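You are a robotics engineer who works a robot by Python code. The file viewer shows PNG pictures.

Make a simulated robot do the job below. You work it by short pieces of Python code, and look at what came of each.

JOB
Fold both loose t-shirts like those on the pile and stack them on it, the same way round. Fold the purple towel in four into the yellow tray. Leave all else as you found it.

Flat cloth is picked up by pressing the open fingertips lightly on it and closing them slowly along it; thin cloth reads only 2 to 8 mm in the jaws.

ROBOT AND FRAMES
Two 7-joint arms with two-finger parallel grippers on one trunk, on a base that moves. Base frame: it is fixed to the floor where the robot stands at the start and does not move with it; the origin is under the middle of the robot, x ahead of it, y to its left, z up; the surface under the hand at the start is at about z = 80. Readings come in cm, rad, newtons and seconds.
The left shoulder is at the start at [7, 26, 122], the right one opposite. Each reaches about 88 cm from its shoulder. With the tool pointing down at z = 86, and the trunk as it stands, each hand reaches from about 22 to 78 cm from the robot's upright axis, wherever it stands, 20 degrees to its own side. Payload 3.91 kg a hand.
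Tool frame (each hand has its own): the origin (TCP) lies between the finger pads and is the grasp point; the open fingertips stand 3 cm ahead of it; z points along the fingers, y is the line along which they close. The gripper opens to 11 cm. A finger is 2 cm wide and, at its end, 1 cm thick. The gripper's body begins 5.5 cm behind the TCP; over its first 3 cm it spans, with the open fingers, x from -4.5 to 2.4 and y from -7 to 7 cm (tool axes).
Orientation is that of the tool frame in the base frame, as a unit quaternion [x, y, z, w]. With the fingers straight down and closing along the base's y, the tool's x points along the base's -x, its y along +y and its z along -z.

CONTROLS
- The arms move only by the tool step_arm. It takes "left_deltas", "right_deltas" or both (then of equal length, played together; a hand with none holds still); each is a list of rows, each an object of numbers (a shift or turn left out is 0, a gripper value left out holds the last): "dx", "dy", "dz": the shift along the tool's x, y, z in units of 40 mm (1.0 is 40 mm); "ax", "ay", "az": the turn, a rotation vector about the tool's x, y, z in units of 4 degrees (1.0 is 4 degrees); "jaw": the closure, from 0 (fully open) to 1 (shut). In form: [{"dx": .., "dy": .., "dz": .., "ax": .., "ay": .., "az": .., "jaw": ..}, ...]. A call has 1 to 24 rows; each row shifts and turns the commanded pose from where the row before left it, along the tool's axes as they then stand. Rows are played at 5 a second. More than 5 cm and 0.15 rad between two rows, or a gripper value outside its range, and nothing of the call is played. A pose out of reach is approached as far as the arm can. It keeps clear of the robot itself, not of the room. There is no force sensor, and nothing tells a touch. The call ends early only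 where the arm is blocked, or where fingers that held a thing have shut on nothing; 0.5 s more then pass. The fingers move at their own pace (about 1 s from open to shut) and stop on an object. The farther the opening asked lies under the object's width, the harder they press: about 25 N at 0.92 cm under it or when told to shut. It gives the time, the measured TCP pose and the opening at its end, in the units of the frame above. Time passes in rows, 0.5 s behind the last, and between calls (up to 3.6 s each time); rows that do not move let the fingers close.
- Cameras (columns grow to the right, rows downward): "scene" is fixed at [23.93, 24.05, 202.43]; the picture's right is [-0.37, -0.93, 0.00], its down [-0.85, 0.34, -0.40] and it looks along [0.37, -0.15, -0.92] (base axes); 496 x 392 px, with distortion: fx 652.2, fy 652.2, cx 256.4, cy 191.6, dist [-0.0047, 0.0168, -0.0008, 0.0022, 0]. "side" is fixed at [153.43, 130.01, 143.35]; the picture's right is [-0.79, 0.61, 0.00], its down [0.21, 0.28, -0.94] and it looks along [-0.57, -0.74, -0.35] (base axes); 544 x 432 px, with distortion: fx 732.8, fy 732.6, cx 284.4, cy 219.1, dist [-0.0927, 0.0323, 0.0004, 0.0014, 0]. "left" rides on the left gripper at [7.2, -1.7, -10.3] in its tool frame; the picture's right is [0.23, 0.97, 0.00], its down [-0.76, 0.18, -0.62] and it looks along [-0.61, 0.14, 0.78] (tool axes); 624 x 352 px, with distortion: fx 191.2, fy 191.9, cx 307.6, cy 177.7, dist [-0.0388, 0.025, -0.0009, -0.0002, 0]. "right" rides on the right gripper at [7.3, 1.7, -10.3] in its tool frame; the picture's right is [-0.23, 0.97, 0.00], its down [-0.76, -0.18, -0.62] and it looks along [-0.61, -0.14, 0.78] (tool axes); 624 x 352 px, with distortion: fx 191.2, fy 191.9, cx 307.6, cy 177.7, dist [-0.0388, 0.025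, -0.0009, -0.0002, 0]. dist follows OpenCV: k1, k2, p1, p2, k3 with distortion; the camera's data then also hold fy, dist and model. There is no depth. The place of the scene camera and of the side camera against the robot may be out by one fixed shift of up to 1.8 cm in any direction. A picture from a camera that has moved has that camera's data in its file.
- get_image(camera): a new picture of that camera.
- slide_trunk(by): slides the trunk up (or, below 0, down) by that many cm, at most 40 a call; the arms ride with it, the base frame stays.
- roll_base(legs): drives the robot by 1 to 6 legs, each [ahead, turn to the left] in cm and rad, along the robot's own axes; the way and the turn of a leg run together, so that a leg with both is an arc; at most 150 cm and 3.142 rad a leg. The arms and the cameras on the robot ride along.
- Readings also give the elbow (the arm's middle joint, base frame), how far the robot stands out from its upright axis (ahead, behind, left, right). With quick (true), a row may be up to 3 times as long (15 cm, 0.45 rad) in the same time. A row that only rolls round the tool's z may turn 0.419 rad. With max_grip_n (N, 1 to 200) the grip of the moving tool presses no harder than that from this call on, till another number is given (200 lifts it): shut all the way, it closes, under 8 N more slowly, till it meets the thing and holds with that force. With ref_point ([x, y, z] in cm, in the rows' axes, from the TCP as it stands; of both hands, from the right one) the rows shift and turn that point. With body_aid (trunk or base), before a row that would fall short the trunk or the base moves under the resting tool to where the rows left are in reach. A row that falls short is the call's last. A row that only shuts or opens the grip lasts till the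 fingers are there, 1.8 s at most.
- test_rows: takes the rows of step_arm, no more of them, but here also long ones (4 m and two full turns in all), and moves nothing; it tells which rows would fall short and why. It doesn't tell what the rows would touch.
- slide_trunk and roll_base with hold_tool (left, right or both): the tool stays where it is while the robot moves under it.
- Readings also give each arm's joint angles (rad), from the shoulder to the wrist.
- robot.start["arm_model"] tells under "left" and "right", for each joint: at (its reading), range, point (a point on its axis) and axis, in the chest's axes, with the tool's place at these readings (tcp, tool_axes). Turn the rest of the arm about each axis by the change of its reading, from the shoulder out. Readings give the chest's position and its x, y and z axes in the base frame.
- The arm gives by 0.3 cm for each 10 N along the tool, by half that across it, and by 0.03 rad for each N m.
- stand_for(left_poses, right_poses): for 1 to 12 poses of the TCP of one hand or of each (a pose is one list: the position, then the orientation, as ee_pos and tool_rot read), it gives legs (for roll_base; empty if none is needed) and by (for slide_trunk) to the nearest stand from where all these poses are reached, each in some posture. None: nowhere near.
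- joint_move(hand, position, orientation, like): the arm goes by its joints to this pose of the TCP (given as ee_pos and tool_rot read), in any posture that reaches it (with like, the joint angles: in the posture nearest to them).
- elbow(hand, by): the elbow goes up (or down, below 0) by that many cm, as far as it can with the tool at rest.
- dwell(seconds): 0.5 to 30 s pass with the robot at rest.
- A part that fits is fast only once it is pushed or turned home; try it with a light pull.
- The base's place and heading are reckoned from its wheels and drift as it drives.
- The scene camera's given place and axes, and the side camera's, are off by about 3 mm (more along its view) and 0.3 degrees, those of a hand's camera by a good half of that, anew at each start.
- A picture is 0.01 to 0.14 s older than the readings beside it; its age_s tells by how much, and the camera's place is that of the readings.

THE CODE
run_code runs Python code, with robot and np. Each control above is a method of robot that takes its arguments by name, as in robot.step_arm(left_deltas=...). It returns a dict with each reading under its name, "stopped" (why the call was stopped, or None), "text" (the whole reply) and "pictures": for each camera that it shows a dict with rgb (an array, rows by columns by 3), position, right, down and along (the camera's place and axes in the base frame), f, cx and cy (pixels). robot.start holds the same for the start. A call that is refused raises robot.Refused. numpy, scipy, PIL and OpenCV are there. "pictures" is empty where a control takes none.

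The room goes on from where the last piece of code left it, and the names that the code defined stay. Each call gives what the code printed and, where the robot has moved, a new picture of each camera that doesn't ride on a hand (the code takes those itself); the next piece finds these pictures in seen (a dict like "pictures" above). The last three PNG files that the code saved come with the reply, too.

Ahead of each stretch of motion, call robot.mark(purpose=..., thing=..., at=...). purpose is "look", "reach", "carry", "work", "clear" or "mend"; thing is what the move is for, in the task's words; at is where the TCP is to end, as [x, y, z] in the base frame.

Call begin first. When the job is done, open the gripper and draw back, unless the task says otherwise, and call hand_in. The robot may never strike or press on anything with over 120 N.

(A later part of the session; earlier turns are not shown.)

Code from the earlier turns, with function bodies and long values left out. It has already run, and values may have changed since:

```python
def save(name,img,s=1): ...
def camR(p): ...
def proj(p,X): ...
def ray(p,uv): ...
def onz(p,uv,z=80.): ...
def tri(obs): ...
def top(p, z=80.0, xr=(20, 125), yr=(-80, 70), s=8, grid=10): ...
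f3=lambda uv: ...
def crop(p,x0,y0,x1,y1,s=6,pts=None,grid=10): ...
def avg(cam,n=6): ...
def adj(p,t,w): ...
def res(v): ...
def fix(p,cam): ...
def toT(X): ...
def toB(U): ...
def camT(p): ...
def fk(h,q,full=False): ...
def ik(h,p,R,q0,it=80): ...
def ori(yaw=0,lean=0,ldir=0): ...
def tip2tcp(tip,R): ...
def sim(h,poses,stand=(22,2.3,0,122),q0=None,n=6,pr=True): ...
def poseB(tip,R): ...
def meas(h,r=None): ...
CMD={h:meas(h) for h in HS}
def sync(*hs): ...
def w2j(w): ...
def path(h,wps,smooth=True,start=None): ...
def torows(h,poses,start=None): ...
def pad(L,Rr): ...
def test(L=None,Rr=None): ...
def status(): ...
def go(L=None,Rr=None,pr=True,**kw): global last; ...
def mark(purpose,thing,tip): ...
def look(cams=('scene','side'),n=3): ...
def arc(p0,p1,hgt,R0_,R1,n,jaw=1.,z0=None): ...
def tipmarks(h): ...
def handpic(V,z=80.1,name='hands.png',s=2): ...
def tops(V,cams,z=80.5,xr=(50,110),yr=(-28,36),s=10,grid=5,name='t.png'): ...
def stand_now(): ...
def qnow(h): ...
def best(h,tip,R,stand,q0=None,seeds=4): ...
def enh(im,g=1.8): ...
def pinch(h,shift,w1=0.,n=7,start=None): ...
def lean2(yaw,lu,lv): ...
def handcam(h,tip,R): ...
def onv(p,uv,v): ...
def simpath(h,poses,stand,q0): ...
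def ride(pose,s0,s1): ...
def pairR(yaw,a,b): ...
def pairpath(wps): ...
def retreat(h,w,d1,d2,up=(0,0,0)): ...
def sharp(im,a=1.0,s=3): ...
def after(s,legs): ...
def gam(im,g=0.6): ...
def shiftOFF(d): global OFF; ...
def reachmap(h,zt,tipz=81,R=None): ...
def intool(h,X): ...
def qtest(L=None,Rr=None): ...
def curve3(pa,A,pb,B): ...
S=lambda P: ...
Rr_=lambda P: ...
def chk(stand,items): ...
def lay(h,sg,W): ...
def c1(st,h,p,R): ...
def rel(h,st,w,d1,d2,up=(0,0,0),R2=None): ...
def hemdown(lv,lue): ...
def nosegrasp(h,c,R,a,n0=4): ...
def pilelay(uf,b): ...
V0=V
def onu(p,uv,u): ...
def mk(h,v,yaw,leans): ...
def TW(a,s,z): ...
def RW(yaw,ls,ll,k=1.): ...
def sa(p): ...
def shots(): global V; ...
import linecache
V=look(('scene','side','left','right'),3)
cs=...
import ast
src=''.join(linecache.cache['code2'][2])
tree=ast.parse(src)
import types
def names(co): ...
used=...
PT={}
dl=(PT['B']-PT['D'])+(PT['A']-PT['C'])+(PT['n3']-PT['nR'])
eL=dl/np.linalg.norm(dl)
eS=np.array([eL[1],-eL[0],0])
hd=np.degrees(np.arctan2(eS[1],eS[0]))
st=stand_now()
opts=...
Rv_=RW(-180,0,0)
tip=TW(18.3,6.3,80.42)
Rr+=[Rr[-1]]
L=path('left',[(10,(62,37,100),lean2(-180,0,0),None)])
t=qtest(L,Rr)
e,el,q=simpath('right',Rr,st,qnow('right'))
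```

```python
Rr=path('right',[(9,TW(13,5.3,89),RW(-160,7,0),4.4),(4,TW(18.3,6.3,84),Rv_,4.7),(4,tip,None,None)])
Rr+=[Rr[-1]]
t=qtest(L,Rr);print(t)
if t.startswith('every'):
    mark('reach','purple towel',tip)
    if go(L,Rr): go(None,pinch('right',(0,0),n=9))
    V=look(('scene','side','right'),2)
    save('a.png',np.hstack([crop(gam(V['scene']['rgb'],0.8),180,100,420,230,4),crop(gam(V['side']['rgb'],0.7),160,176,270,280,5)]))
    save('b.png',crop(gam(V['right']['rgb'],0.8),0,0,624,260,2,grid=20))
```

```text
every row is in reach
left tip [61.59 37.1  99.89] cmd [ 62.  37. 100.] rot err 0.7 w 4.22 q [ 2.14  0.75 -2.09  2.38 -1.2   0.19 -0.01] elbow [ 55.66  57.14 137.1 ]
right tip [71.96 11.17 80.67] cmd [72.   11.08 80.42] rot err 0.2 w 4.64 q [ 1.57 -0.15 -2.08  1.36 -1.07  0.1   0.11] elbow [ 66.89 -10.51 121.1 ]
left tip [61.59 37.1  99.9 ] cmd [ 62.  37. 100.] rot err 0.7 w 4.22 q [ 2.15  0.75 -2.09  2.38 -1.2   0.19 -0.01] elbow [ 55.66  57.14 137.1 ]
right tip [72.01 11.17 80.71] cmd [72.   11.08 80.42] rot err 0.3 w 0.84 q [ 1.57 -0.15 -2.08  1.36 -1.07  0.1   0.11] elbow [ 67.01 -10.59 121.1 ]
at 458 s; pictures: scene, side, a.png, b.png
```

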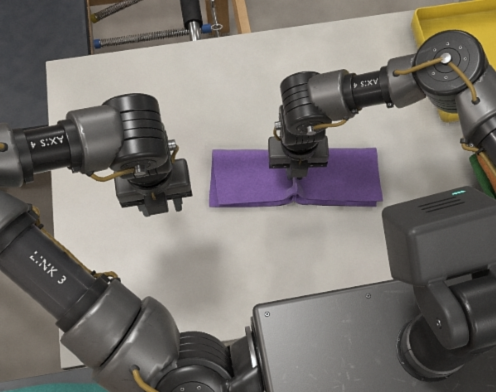

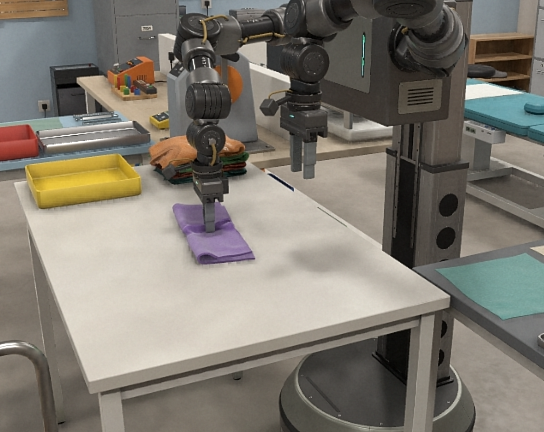

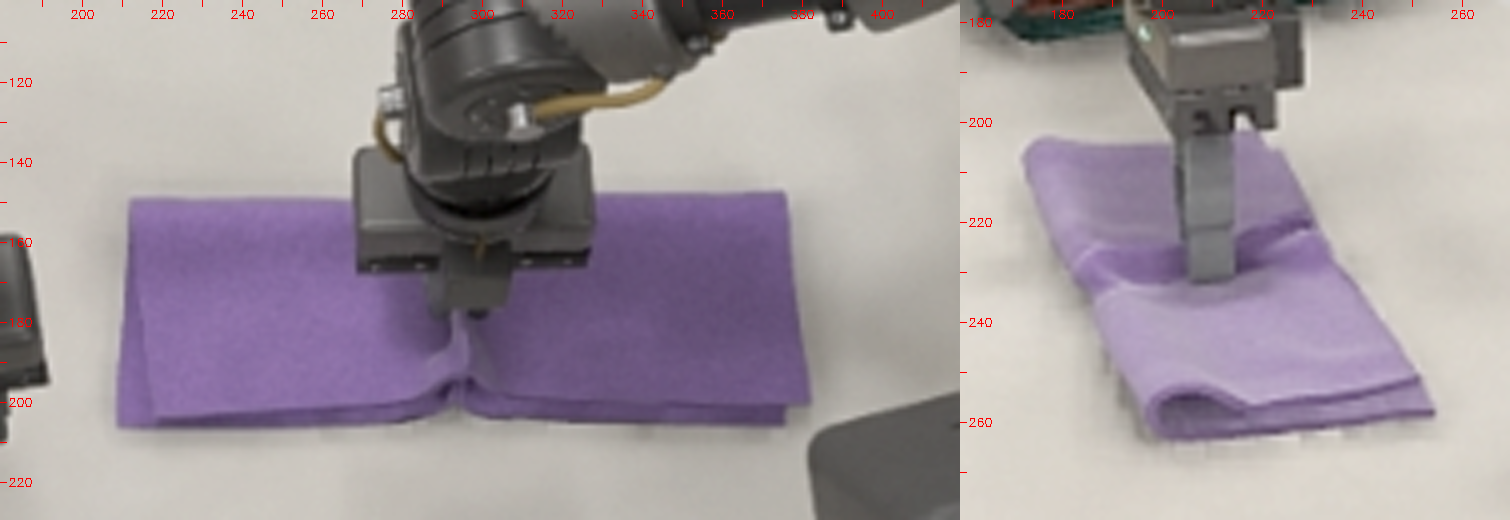

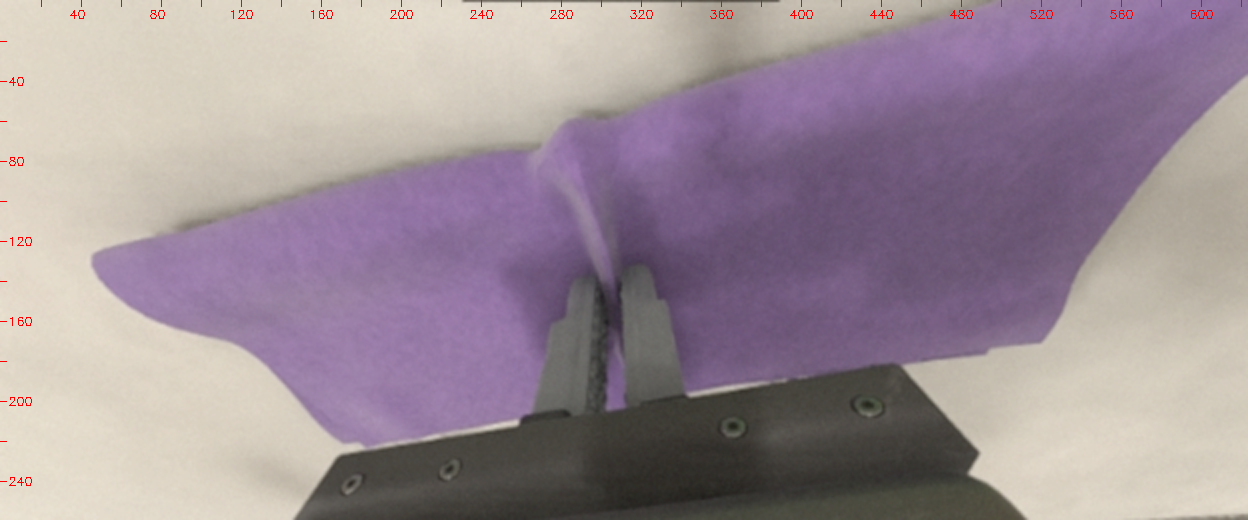

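```python
sync('left')
p=CMD['right'][0]
Rr=path('right',[(5,(p[0],p[1],86),None,None),(6,(p[0],p[1],95.5),None,None),(4,(p[0]+0.5,p[1]-1,101),RW(-180,2,0),None),(12,(81.5,-12.5,103),lean2(-180,3,5),None)])
t=qtest(None,Rr);print(t)
e,el,q=simpath('right',Rr,st,qnow('right'));print(np.round(e.max(),2),np.round(el[[0,7,-1]],1).tolist(),np.round(torows('right',Rr)[1],3))
if t.startswith('every'):
    mark('work','purple towel',Rr[14][0])
    ok=go(None,Rr[:15],pr=False)
    if ok:
        mark('carry','purple towel',Rr[-1][0])
        go(None,Rr[15:])
    V=look(('scene','side','left','right'),2)
    pa=proj(V['side'],np.array([CMD['right'][0]]))[0].astype(int);pb=proj(V['scene'],np.array([CMD['right'][0]]))[0].astype(int)
    save('a.png',np.hstack([crop(gam(V['scene']['rgb'],0.8),min(pb[0]-80,376),max(pb[1]-30,0),min(pb[0]-80,376)+120,max(pb[1]-30,0)+130,5),crop(gam(V['side']['rgb'],0.7),pa[0]-60,pa[1]-25,pa[0]+60,pa[1]+105,5)]))
    save('b.png',np.vstack([crop(gam(V['left']['rgb'],0.8),0,0,624,260,2,grid=20),crop(gam(V['right']['rgb'],0.8),0,0,624,260,2,grid=20)]))
```

```text
every row is in reach
0.01 [[66.1, -9.2, 121.3], [66.0, -10.5, 128.2], [61.8, -30.7, 136.2]] [2.71 0.01]
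left tip [61.66 37.1  99.87] cmd [61.59 37.1  99.9 ] rot err 0.1 w 4.22 q [ 2.14  0.75 -2.09  2.38 -1.2   0.19 -0.01] elbow [ 55.66  57.14 137.1 ]
right tip [ 81.44 -12.44 103.02] cmd [ 81.5 -12.5 103. ] rot err 0.2 w 0.8 q [ 2.05  0.42 -2.11  1.56 -1.13  0.42 -0.43] elbow [ 62.26 -31.86 137.3 ]
at 467 s; pictures: scene, side, a.png, b.png
```

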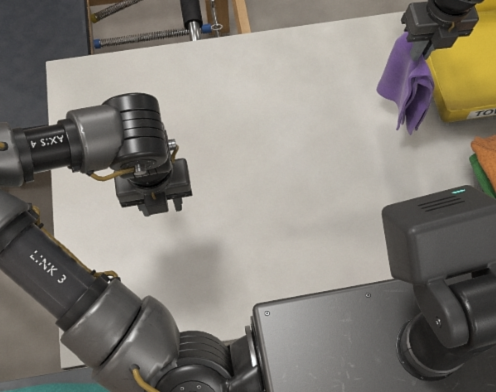

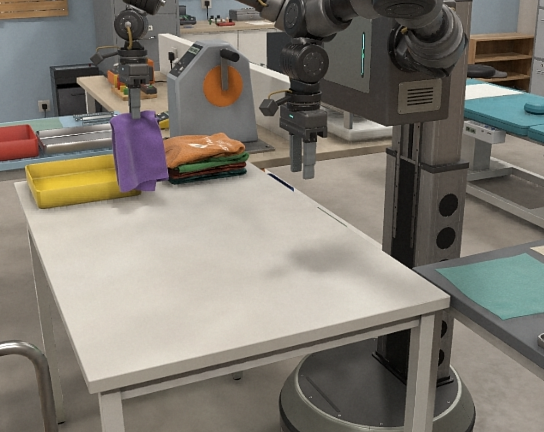

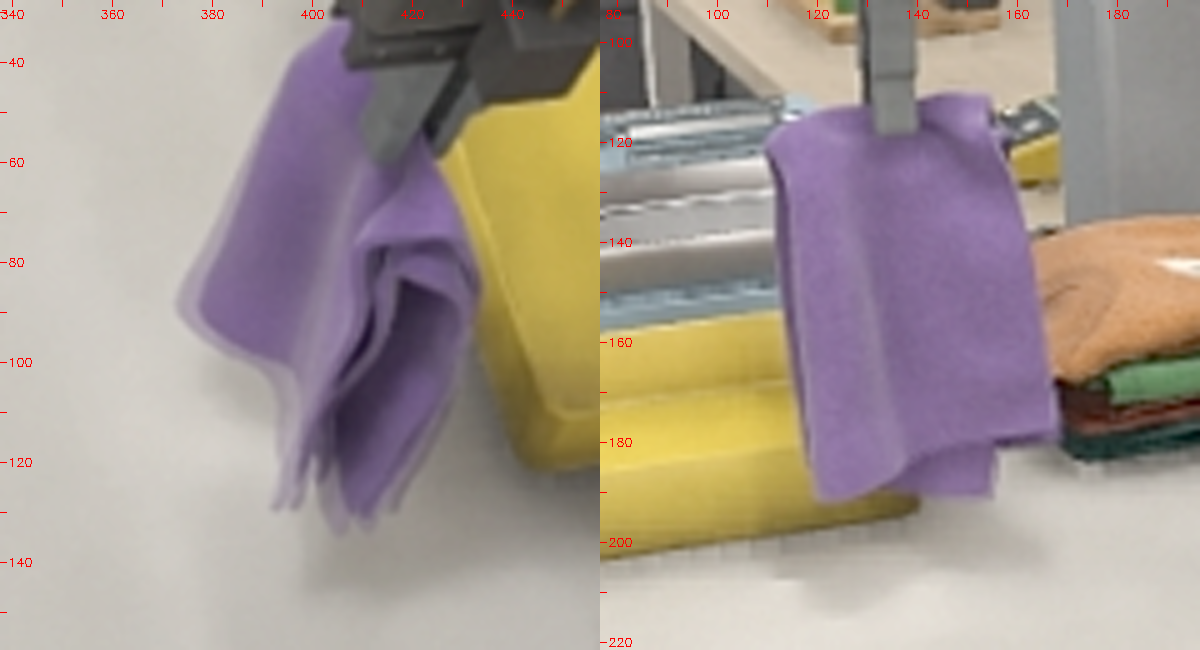

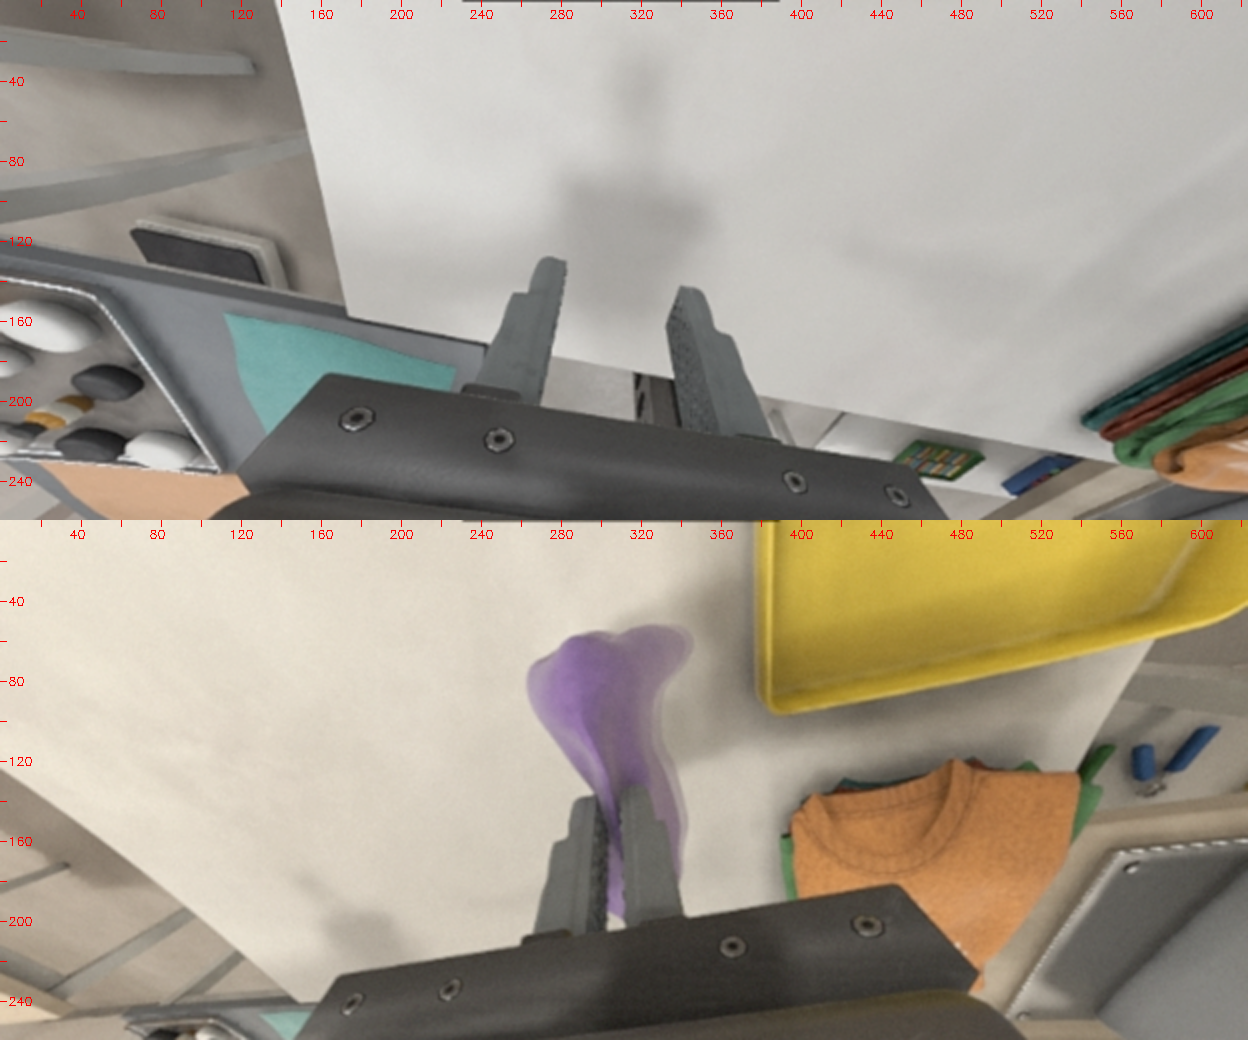

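```python
print(stand_now())
mark('carry','purple towel',CMD['right'][0]+[11,0,0])
last=robot.roll_base(legs=[[11,0]]);print(last['stopped']);sync();status();print(stand_now())
V=look(('scene','side','right'),2)
pa=proj(V['side'],np.array([CMD['right'][0]]))[0].astype(int)
save('a.png',np.hstack([crop(gam(V['scene']['rgb'],0.8),356,0,496,130,5),crop(gam(V['side']['rgb'],0.7),15,pa[1]-25,165,pa[1]+105,5)]))
save('b.png',crop(gam(V['right']['rgb'],0.8),0,0,624,260,2,grid=20))
tops(V,('scene','right'),z=84.8,xr=(72,112),yr=(-55,-5),s=15,grid=2)
```

```text
(np.float64(22.19342284613901), np.float64(8.759047814789454), np.float64(-0.1392147083969614), np.float64(122.44))
None
left tip [72.31 37.01 99.97] cmd [72.31 37.01 99.97] rot err 0.0 w 4.22 q [ 2.14  0.75 -2.09  2.38 -1.2   0.2  -0.01] elbow [ 66.53  57.01 137.1 ]
right tip [ 92.13 -12.47 103.14] cmd [ 92.13 -12.47 103.14] rot err 0.0 w 0.8 q [ 2.05  0.42 -2.11  1.56 -1.13  0.42 -0.43] elbow [ 73.21 -31.86 137.3 ]
(np.float64(32.841001927626834), np.float64(8.658749741712612), np.float64(-0.1100039480761609), np.float64(122.44))
at 470 s; pictures: scene, side, a.png, b.png, t.png
```

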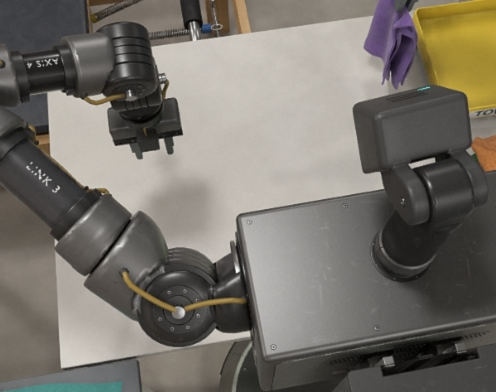

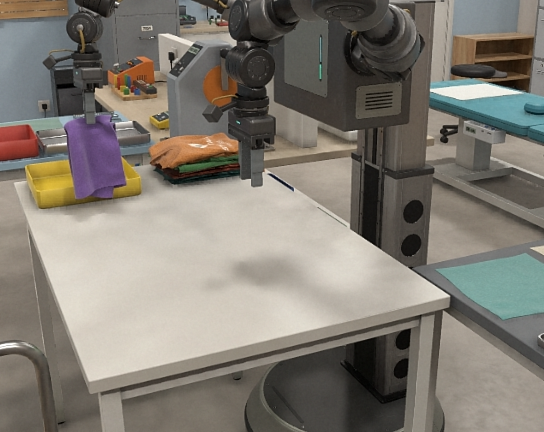

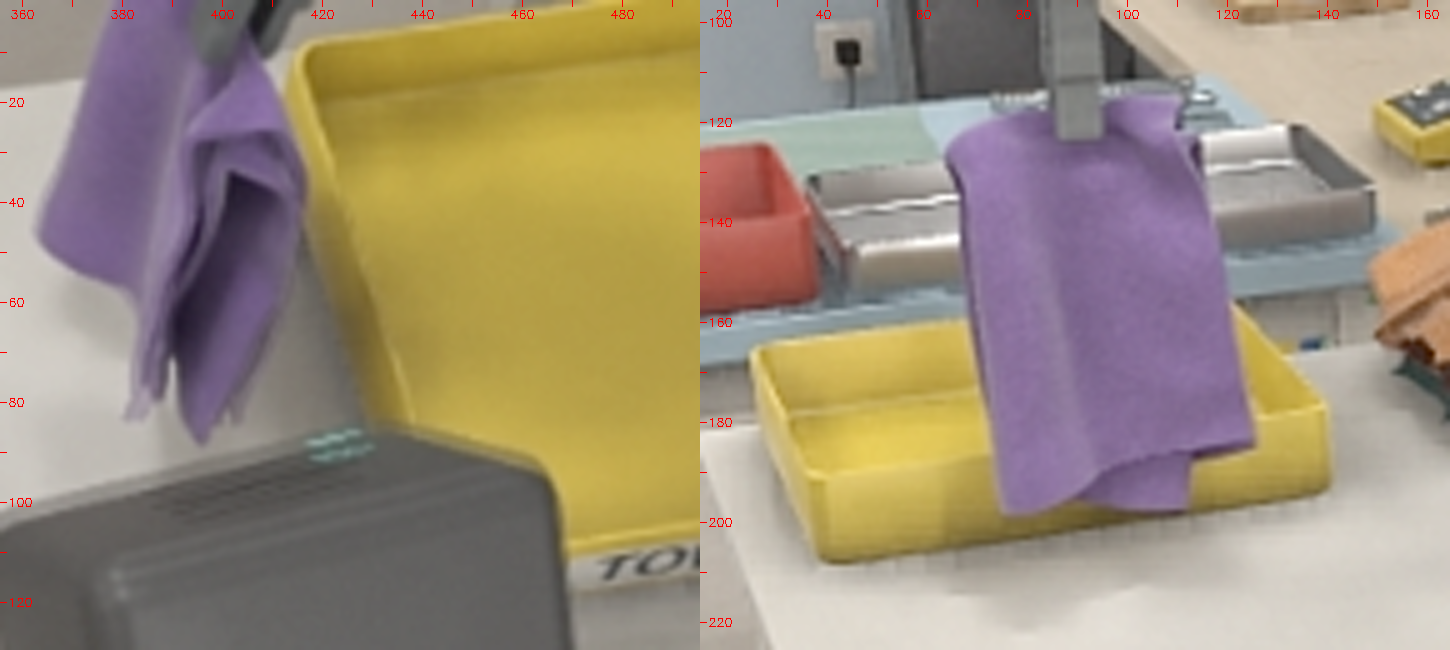

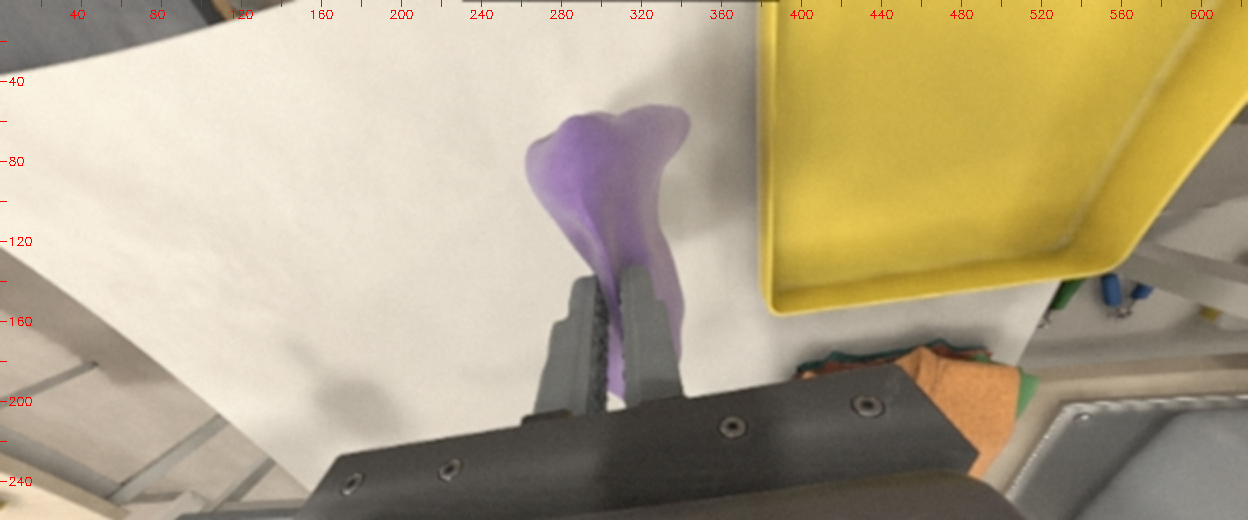

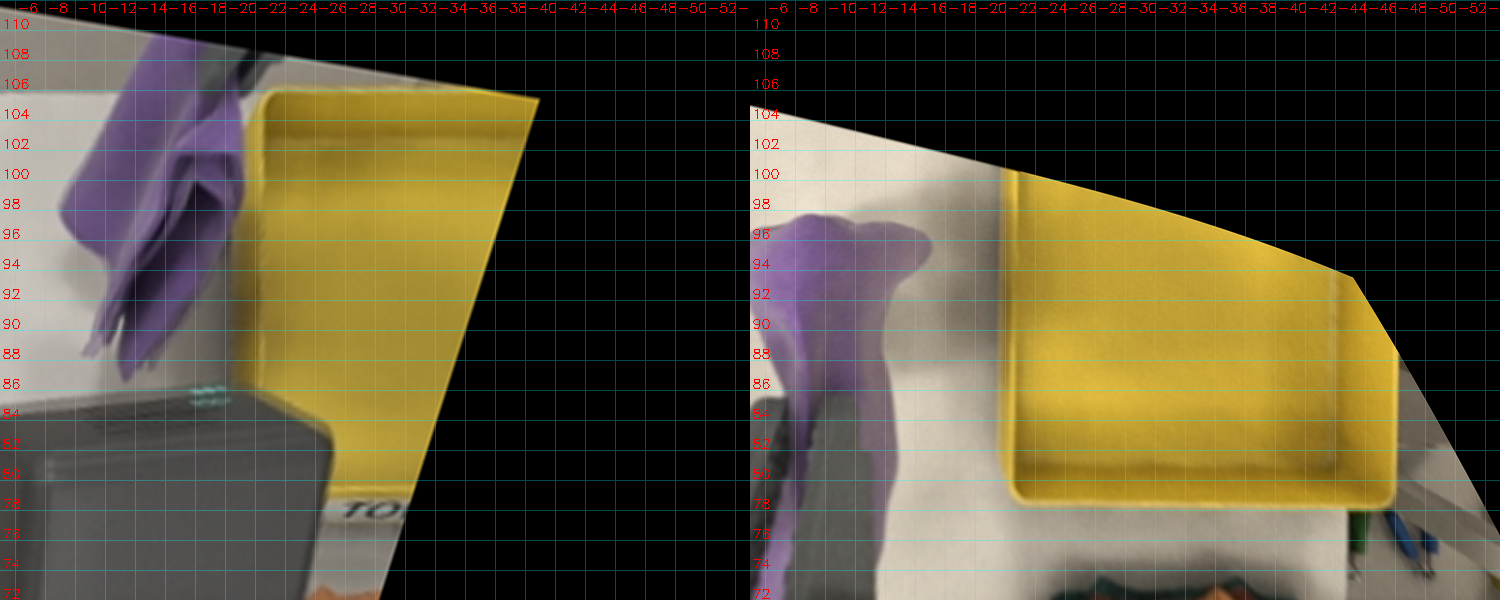

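```python
save('a.png',np.hstack([crop(V['right']['rgb'],370,80,600,170,5,grid=10)]))
save('b.png',crop(V0['side']['rgb'],95,140,155,200,12,grid=5))
print('rim near right',tri([(V['right'],(557,133.5)),(V0['side'],(117.5,153))]))
print('floor near right',tri([(V['right'],(529,124)),(V0['side'],(116.5,167.5))]))
print('rim near left',tri([(V['right'],(386.5,155)),(V0['side'],(139,176.7))]))
print('ends',tri([(V['scene'],(395.5,88)),(V['side'],(111.5,197.3))]),tri([(V['scene'],(382,83.5)),(V['side'],(125,184.5))]),tri([(V['scene'],(364,49)),(V['side'],(77,198))]))
print(V['right']['position'])
```

```text
rim near right (array([ 79.42, -46.88,  85.4 ]), array([0.49, 0.49]))
floor near right (array([ 79.88, -46.36,  81.35]), array([0.79, 0.79]))
rim near left (array([ 79.51, -22.72,  84.96]), array([0.3, 0.3]))
ends (array([ 88.59, -14.32,  82.71]), array([0.58, 0.58])) (array([86.53, -9.79, 87.51]), array([0.13, 0.13])) (array([97.74, -9.18, 85.44]), array([0.67, 0.67]))
[ 98.79 -15.59 116.51]
at 470 s; pictures: a.png, b.png
```

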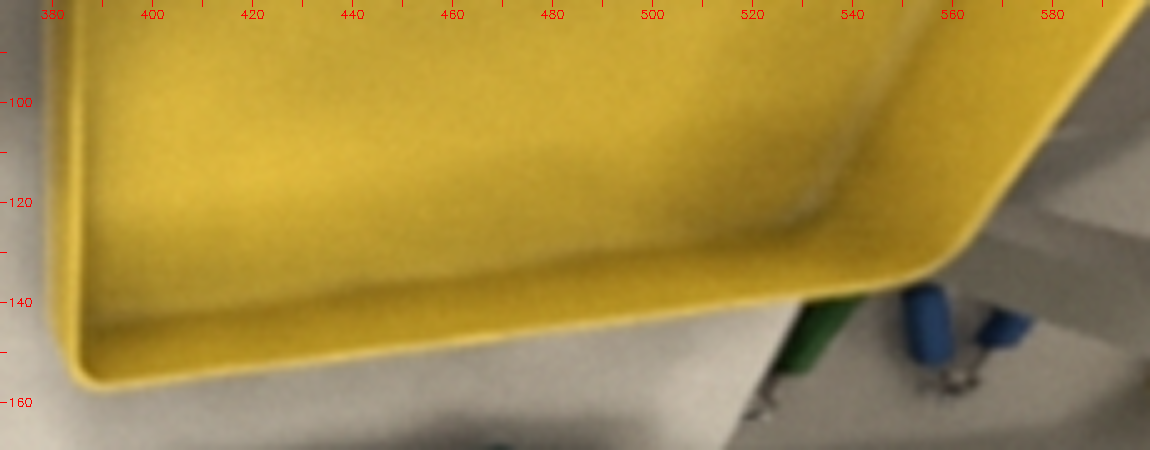

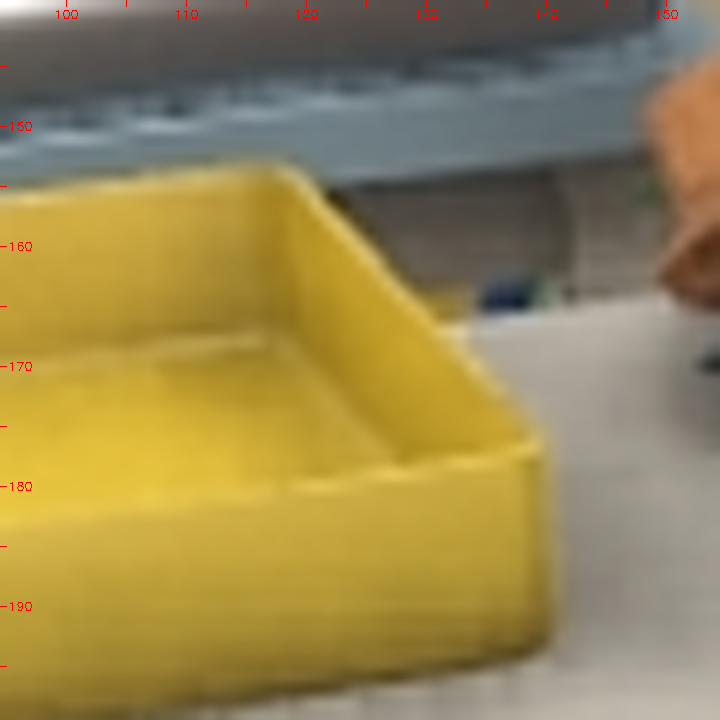

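```python
sync();st=stand_now()
Rr=path('right',[(5,(92.2,-19.5,99.7),lean2(-180,2,12),None),(5,(92.2,-27,97),lean2(-180,0,22),None),(5,(92.2,-34,92),lean2(-180,0,29),None),(4,(92.2,-39.2,86.8),lean2(-180,0,32),None),(4,(92.2,-41.4,83.8),lean2(-180,0,32),None)])
t=qtest(None,Rr);print(t)
e,el,q=simpath('right',Rr,st,qnow('right'));print(np.round(e.max(),2),np.round(el[[0,7,14,-1]],1).tolist(),np.round(torows('right',Rr)[1],3))
print(c1(st,'right',np.array([92.2,-41.4,82.2]),lean2(-180,0,32)),c1(st,'right',np.array([92.2,-43.4,86.2]),lean2(-180,0,32)))
if t.startswith('every'):
    mark('carry','purple towel',Rr[-1][0])
    go(None,Rr)
    V=look(('scene','side','right'),2)
    save('a.png',np.hstack([crop(gam(V['scene']['rgb'],0.8),386,0,496,120,5),crop(gam(V['side']['rgb'],0.7),15,100,165,220,5)]))
    save('b.png',crop(gam(V['right']['rgb'],0.8),0,0,624,260,2,grid=20))
    tops(V,('scene','right'),z=81.5,xr=(76,110),yr=(-52,-18),s=20,grid=2)
```

```text
every row is in reach
0.0 [[71.9, -31.6, 136.9], [68.6, -40.1, 132.2], [67.6, -42.9, 126.5], [69.8, -40.1, 117.6]] [2.08 0.04]
0.0 0.0
left tip [72.48 37.01 99.89] cmd [72.31 37.01 99.97] rot err 0.0 w 4.22 q [ 2.14  0.75 -2.09  2.38 -1.2   0.2  -0.01] elbow [ 66.53  57.01 137.1 ]
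right tip [ 92.31 -41.4   83.79] cmd [ 92.2 -41.4  83.8] rot err 0.2 w 0.76 q [ 1.48  0.68 -2.42  0.54 -0.72  1.24 -1.26] elbow [ 71.08 -41.01 117.2 ]
at 476 s; pictures: scene, side, a.png, b.png, t.png
```

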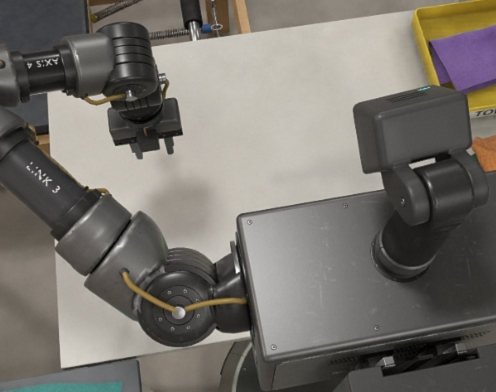

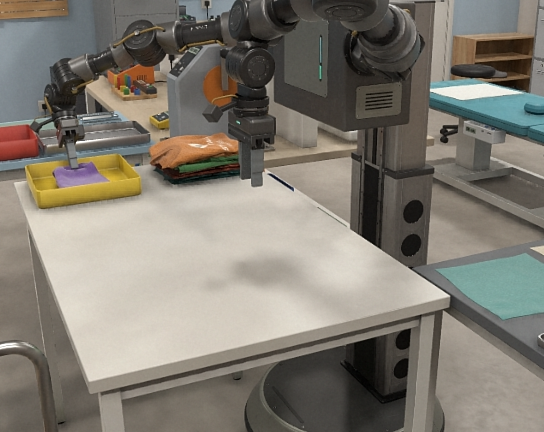

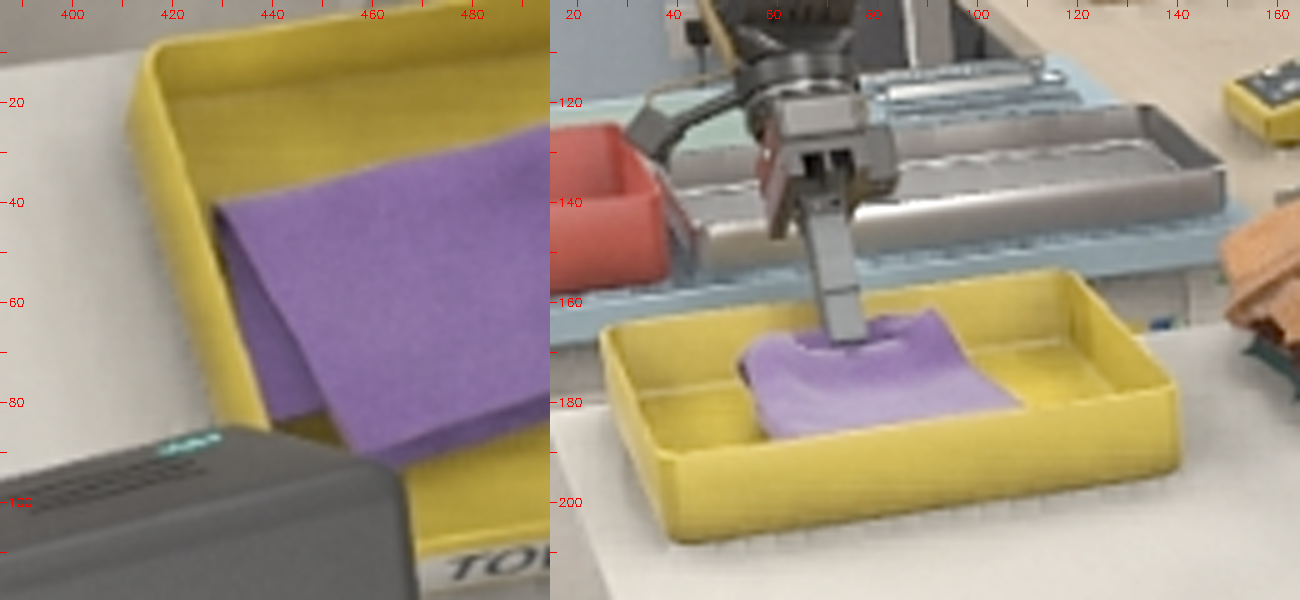

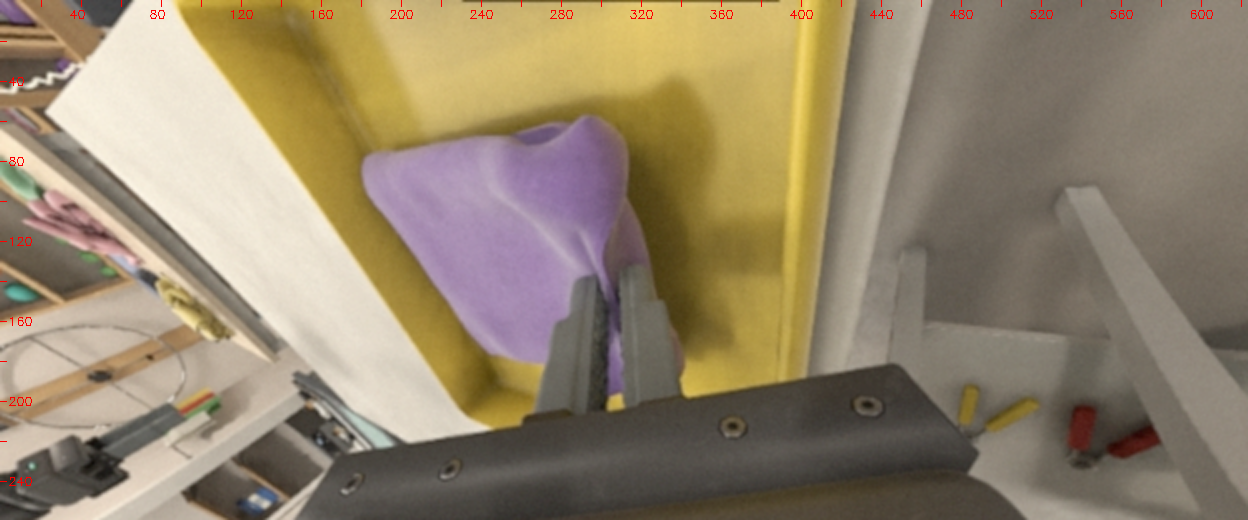

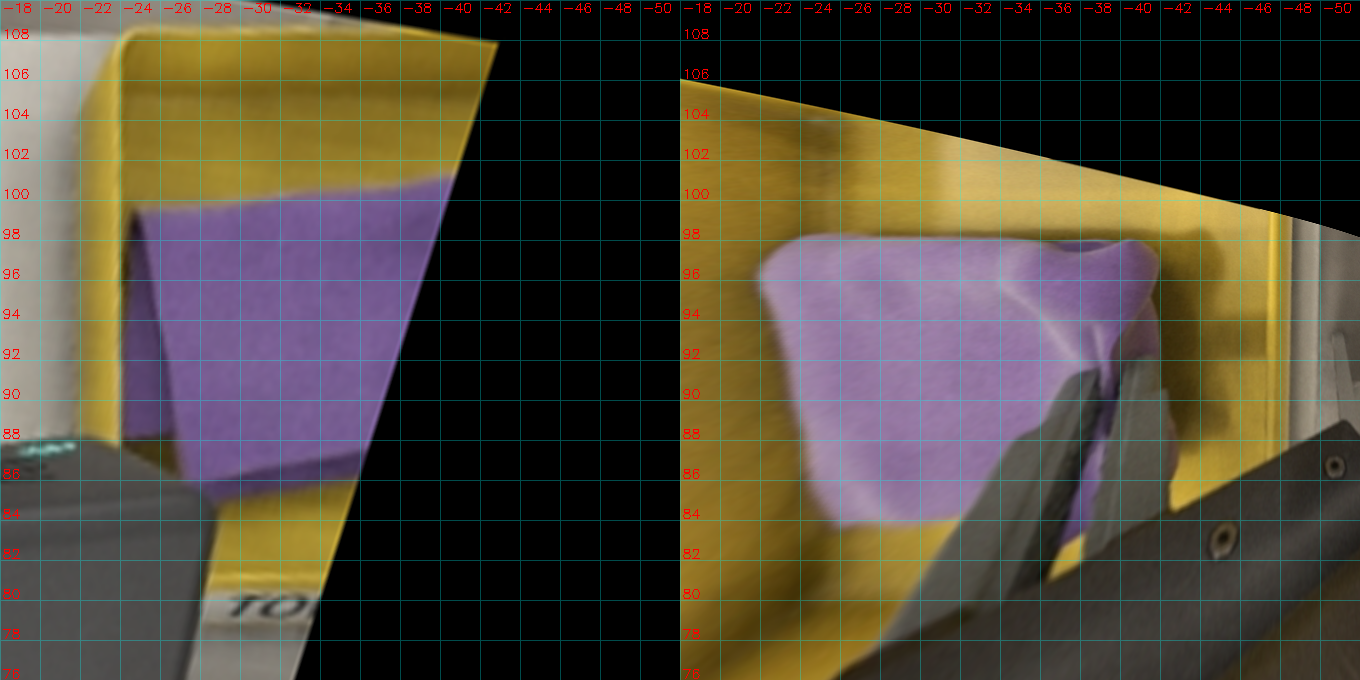

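```python
V=look(('scene','side','right'),8)
save('a.png',np.hstack([crop(gam(V['scene']['rgb'],0.65),415,20,496,105,10,grid=5),crop(gam(V['right']['rgb'],0.9),165,45,305,215,5,grid=10)]))
print('A?',tri([(V['scene'],(456,90)),(V['right'],(243,176))]),'far',tri([(V['scene'],(429,40.5)),(V['right'],(182,80))]))
for z in (80.8,81.5,83): print(z,[np.round(np.ravel(onz(V['scene'],uv,z))[:2],1).tolist() for uv in [(429,40.5),(456,90),(459,93),(440.5,84),(451,82),(495,78),(495,83),(495,25)]])
```

```text
A? (array([ 85.1 , -26.91,  82.42]), array([0.44, 0.44])) far (array([ 98.5 , -24.63,  82.1 ]), array([0.46, 0.46]))
80.8 [[99.9, -25.2], [86.4, -27.4], [85.6, -27.8], [88.4, -24.5], [88.5, -26.9], [87.9, -36.7], [86.7, -36.3], [101.5, -41.0]]
81.5 [[99.4, -24.9], [86.0, -27.1], [85.2, -27.5], [88.0, -24.2], [88.1, -26.6], [87.5, -36.3], [86.3, -35.9], [101.0, -40.6]]
83 [[98.4, -24.2], [85.2, -26.4], [84.3, -26.8], [87.2, -23.6], [87.3, -25.9], [86.7, -35.5], [85.5, -35.1], [100.0, -39.8]]
at 476 s; pictures: a.png
```

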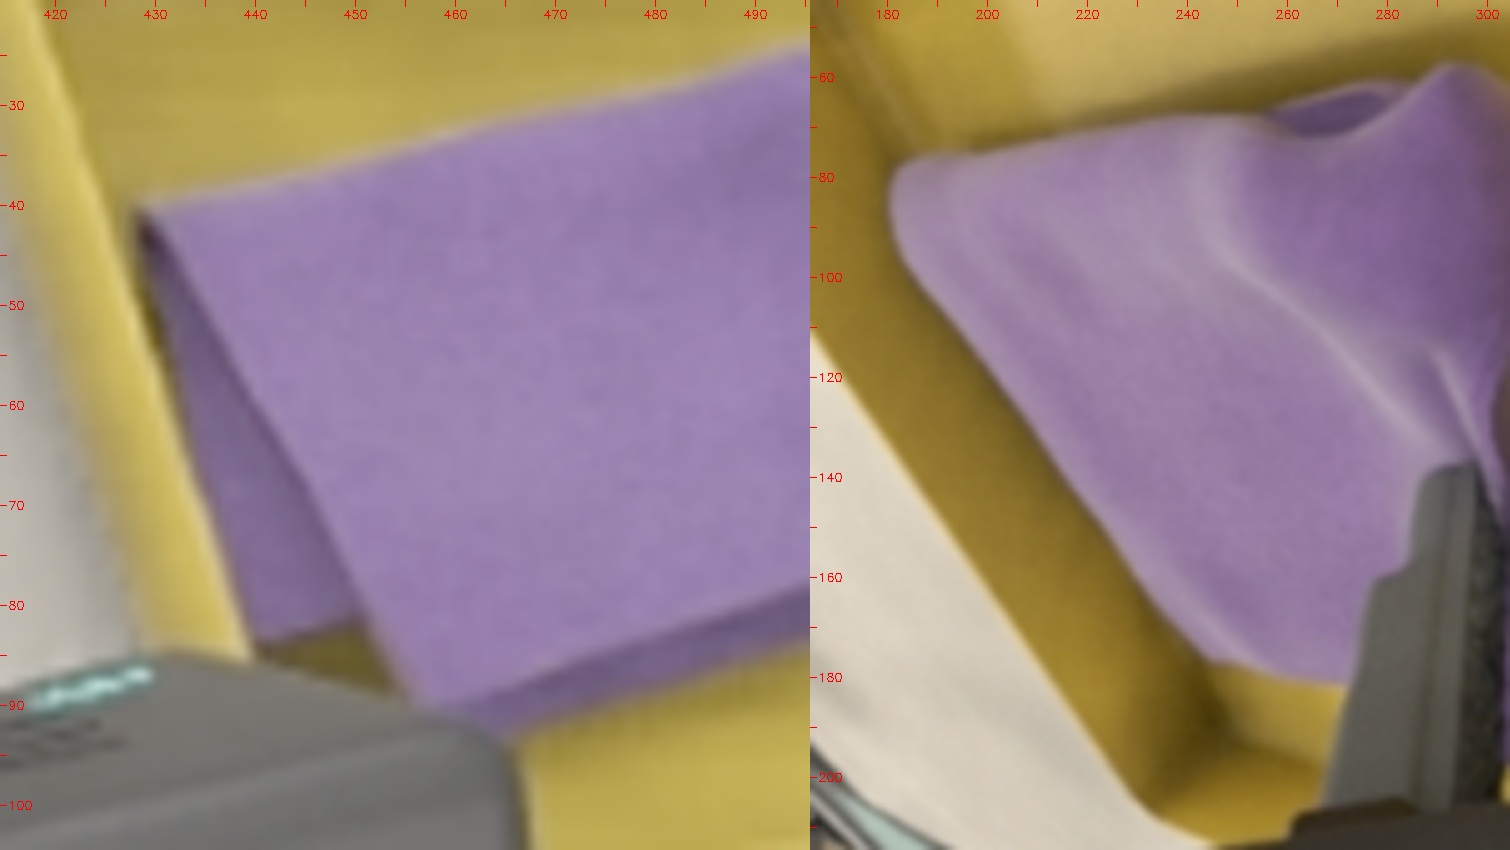

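```python
sync();st=stand_now()
for z in (128,132,136):
    pr_=np.array([82,-2,z],float);A_=pr_+[-2.05,5.87,-15.6];Rl=ori(-225,65,-45)
    print(z,c1(st,'right',pr_,lean2(-225,3,3)),c1(st,'left',A_+[1.4,-1.4,1.5],Rl),c1(st,'left',A_+[-5,5,4],Rl))
print('hang',c1(st,'left',np.array([79,20,130.]),lean2(-270,3,-25)),c1(st,'left',np.array([79,20,130.]),lean2(-270,3,0)))
for yaw in (-90,-270):
    print(yaw,[c1(st,'right',np.array(p,float),R) for p,R in [((77,5,99),lean2(yaw,0,60)),((77,15,96),lean2(yaw,0,68)),((70,-1.5,110),lean2(yaw,-10,0)),((69,-1.5,103),lean2(yaw,-10,0)),((92,-1.5,91),lean2(yaw,-12,0)),((77,-1.5,81.4),lean2(yaw,38,0))]])
    print(yaw,[c1(st,'left',np.array(p,float),R) for p,R in [((70,31.5,110),lean2(yaw,-10,0)),((69,31.5,103),lean2(yaw,-10,0)),((92,31.5,91),lean2(yaw,-12,0)),((77,31.5,81.4),lean2(yaw,38,0))]])
print('pinch',c1(st,'right',np.array([82,15,80.4]),lean2(-180,0,0)))
```

```text
128 0.0 0.0 4.5
132 0.0 0.0 3.5
136 0.0 0.0 2.2
hang 0.0 0.0
-90 [0.0, 0.0, 0.0, 0.0, 0.0, 0.0]
-90 [0.0, 0.0, 0.0, 0.0]
-270 [0.0, 0.0, 0.0, 0.0, 0.0, 0.0]
-270 [0.0, 0.0, 0.0, 0.0]
pinch 0.0
at 476 s; pictures: none, as the robot has not moved
```

```python
for yaw in (-240,-255,-270):
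  for pu,pv,z in ((82,0,134),(85,2,134),(82,6,136),(85,6,132)):
    th=np.radians(yaw+180);M2=np.array([[np.cos(th),-np.sin(th)],[np.sin(th),np.cos(th)]])
    A_=np.array([*(np.array([pu,pv])+M2@[-5.6,2.7]),z-15.6]);d_=np.array([np.cos(th),np.sin(th),0]);Rl=ori(yaw,68,yaw+180)
    print(yaw,(pu,pv,z),c1(st,'right',np.array([pu,pv,z],float),lean2(yaw,3,3)),c1(st,'left',A_+2*d_+[0,0,1.5],Rl),c1(st,'left',A_-7*d_+[0,0,4],Rl))
```

```text
-240 (82, 0, 134) 0.0 0.0 0.0
-240 (85, 2, 134) 0.0 0.0 0.0
-240 (82, 6, 136) 0.0 0.0 0.0
-240 (85, 6, 132) 0.0 0.0 0.0
-255 (82, 0, 134) 0.0 0.0 0.0
-255 (85, 2, 134) 0.0 0.0 0.0
-255 (82, 6, 136) 0.0 0.0 0.0
-255 (85, 6, 132) 0.0 0.0 0.0
-270 (82, 0, 134) 0.0 0.0 0.0
-270 (85, 2, 134) 0.0 0.0 0.0
-270 (82, 6, 136) 0.0 0.0 0.0
-270 (85, 6, 132) 0.0 0.0 0.0
at 476 s; pictures: none, as the robot has not moved
```

```python
Rr=path('right',[(5,(92.2,-37,93),lean2(-180,0,24),None),(5,(91,-30,105),lean2(-183,2,12),None),(7,(85,-13,121),lean2(-228,3,5),None),(8,(78,3,133),lean2(-270,3,0),None)])
L=path('left',[(9,(76,35,108),ori(-212,20,-90),3.6),(16,(80.5,19.5,122),ori(-270,62,-90),3.0)])
t=qtest(L,Rr);print(t);good=t.startswith('every')
for h,ps in (('left',L),('right',Rr)):
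    e,el,q=simpath(h,ps,st,qnow(h));print(h,np.round(e.max(),2),np.round(el[[0,7,14,-1]],1).tolist(),np.round(torows(h,ps)[1],3))
if good:
    mark('mend','purple towel',Rr[-1][0])
    go(L,Rr)
    V=look(('scene','side','left'),2)
    pa=proj(V['side'],np.array([CMD['right'][0]]))[0].astype(int);pb=proj(V['scene'],np.array([CMD['right'][0]]))[0].astype(int);print(pa,pb)
    save('a.png',np.hstack([crop(gam(V['scene']['rgb'],0.7),260,0,400,110,6),crop(gam(V['side']['rgb'],0.7),pa[0]-60,0,pa[0]+60,110,6)]))
    save('b.png',crop(gam(V['left']['rgb'],0.7),150,0,470,220,4,grid=10))
```

```text
every row is in reach
left 0.0 [[64.8, 59.6, 136.8], [60.2, 63.6, 136.5], [58.4, 65.1, 135.6], [62.3, 63.5, 133.0]] [1.52 0.08]
right 0.01 [[70.1, -40.2, 118.9], [66.4, -43.0, 131.9], [65.8, -36.2, 143.0], [57.8, -14.1, 155.8]] [3.74 0.11]
left tip [ 80.47  19.42 121.96] cmd [ 80.5  19.5 122. ] rot err 0.4 w 3.02 q [ 2.05  0.94 -1.78  2.03 -0.43  0.6  -1.5 ] elbow [ 63.2   62.03 133.2 ]
right tip [ 78.21   2.76 133.21] cmd [ 78.   3. 133.] rot err 0.3 w 0.68 q [ 2.75 -0.02 -2.16  1.42 -1.23  1.2   1.29] elbow [ 56.82 -15.53 156.7 ]
[163  -8] [365 -34]
at 484 s; pictures: scene, side, a.png, b.png
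```

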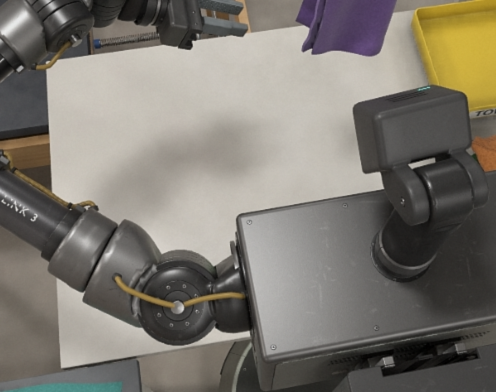

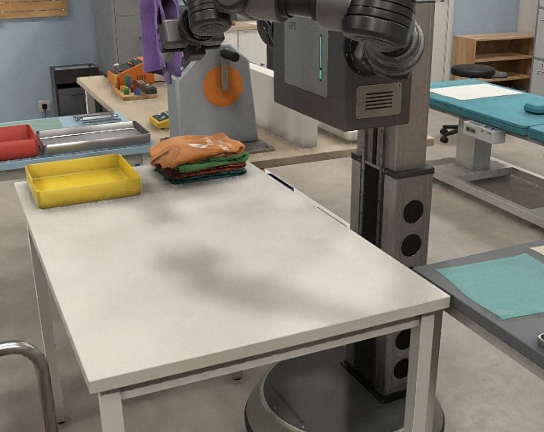

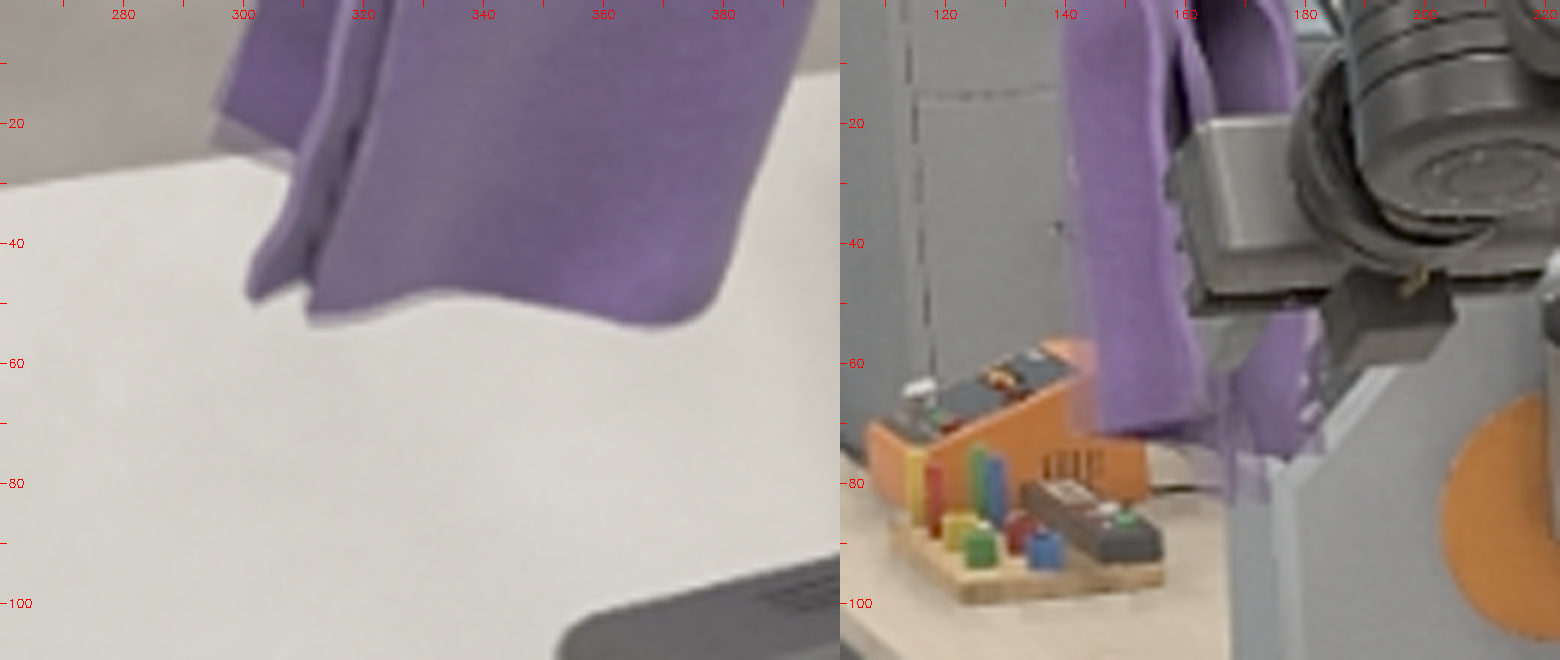

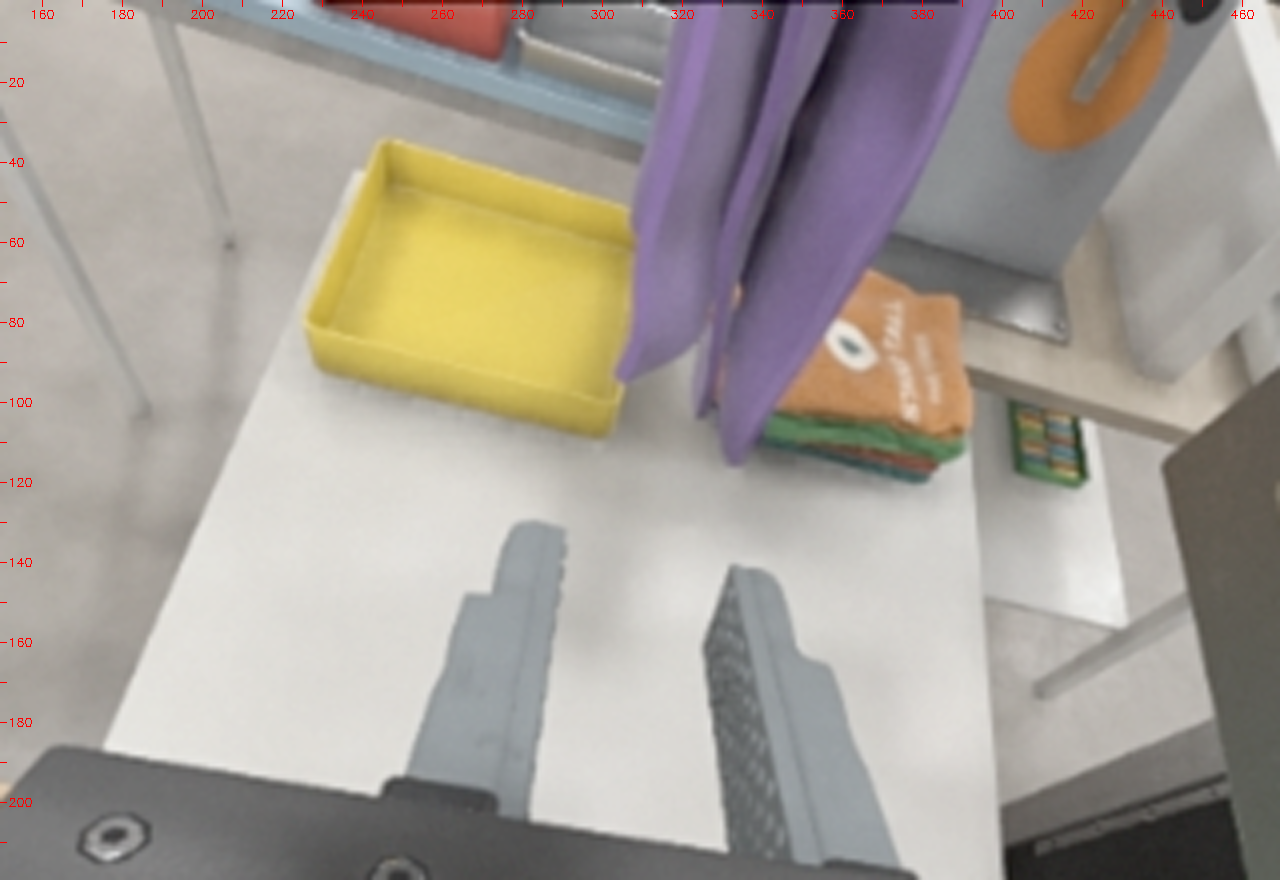

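```python
last=robot.dwell(seconds=1.0)
V=look(('scene','side','left'),2)
save('a.png',np.hstack([crop(gam(V['scene']['rgb'],0.7),280,0,360,80,9,grid=5),crop(gam(V['side']['rgb'],0.7),130,20,200,100,9,grid=5)]))
save('b.png',crop(gam(V['left']['rgb'],0.7),250,0,420,170,6,grid=10))
```

```text
at 488 s; pictures: scene, side, a.png, b.png
```

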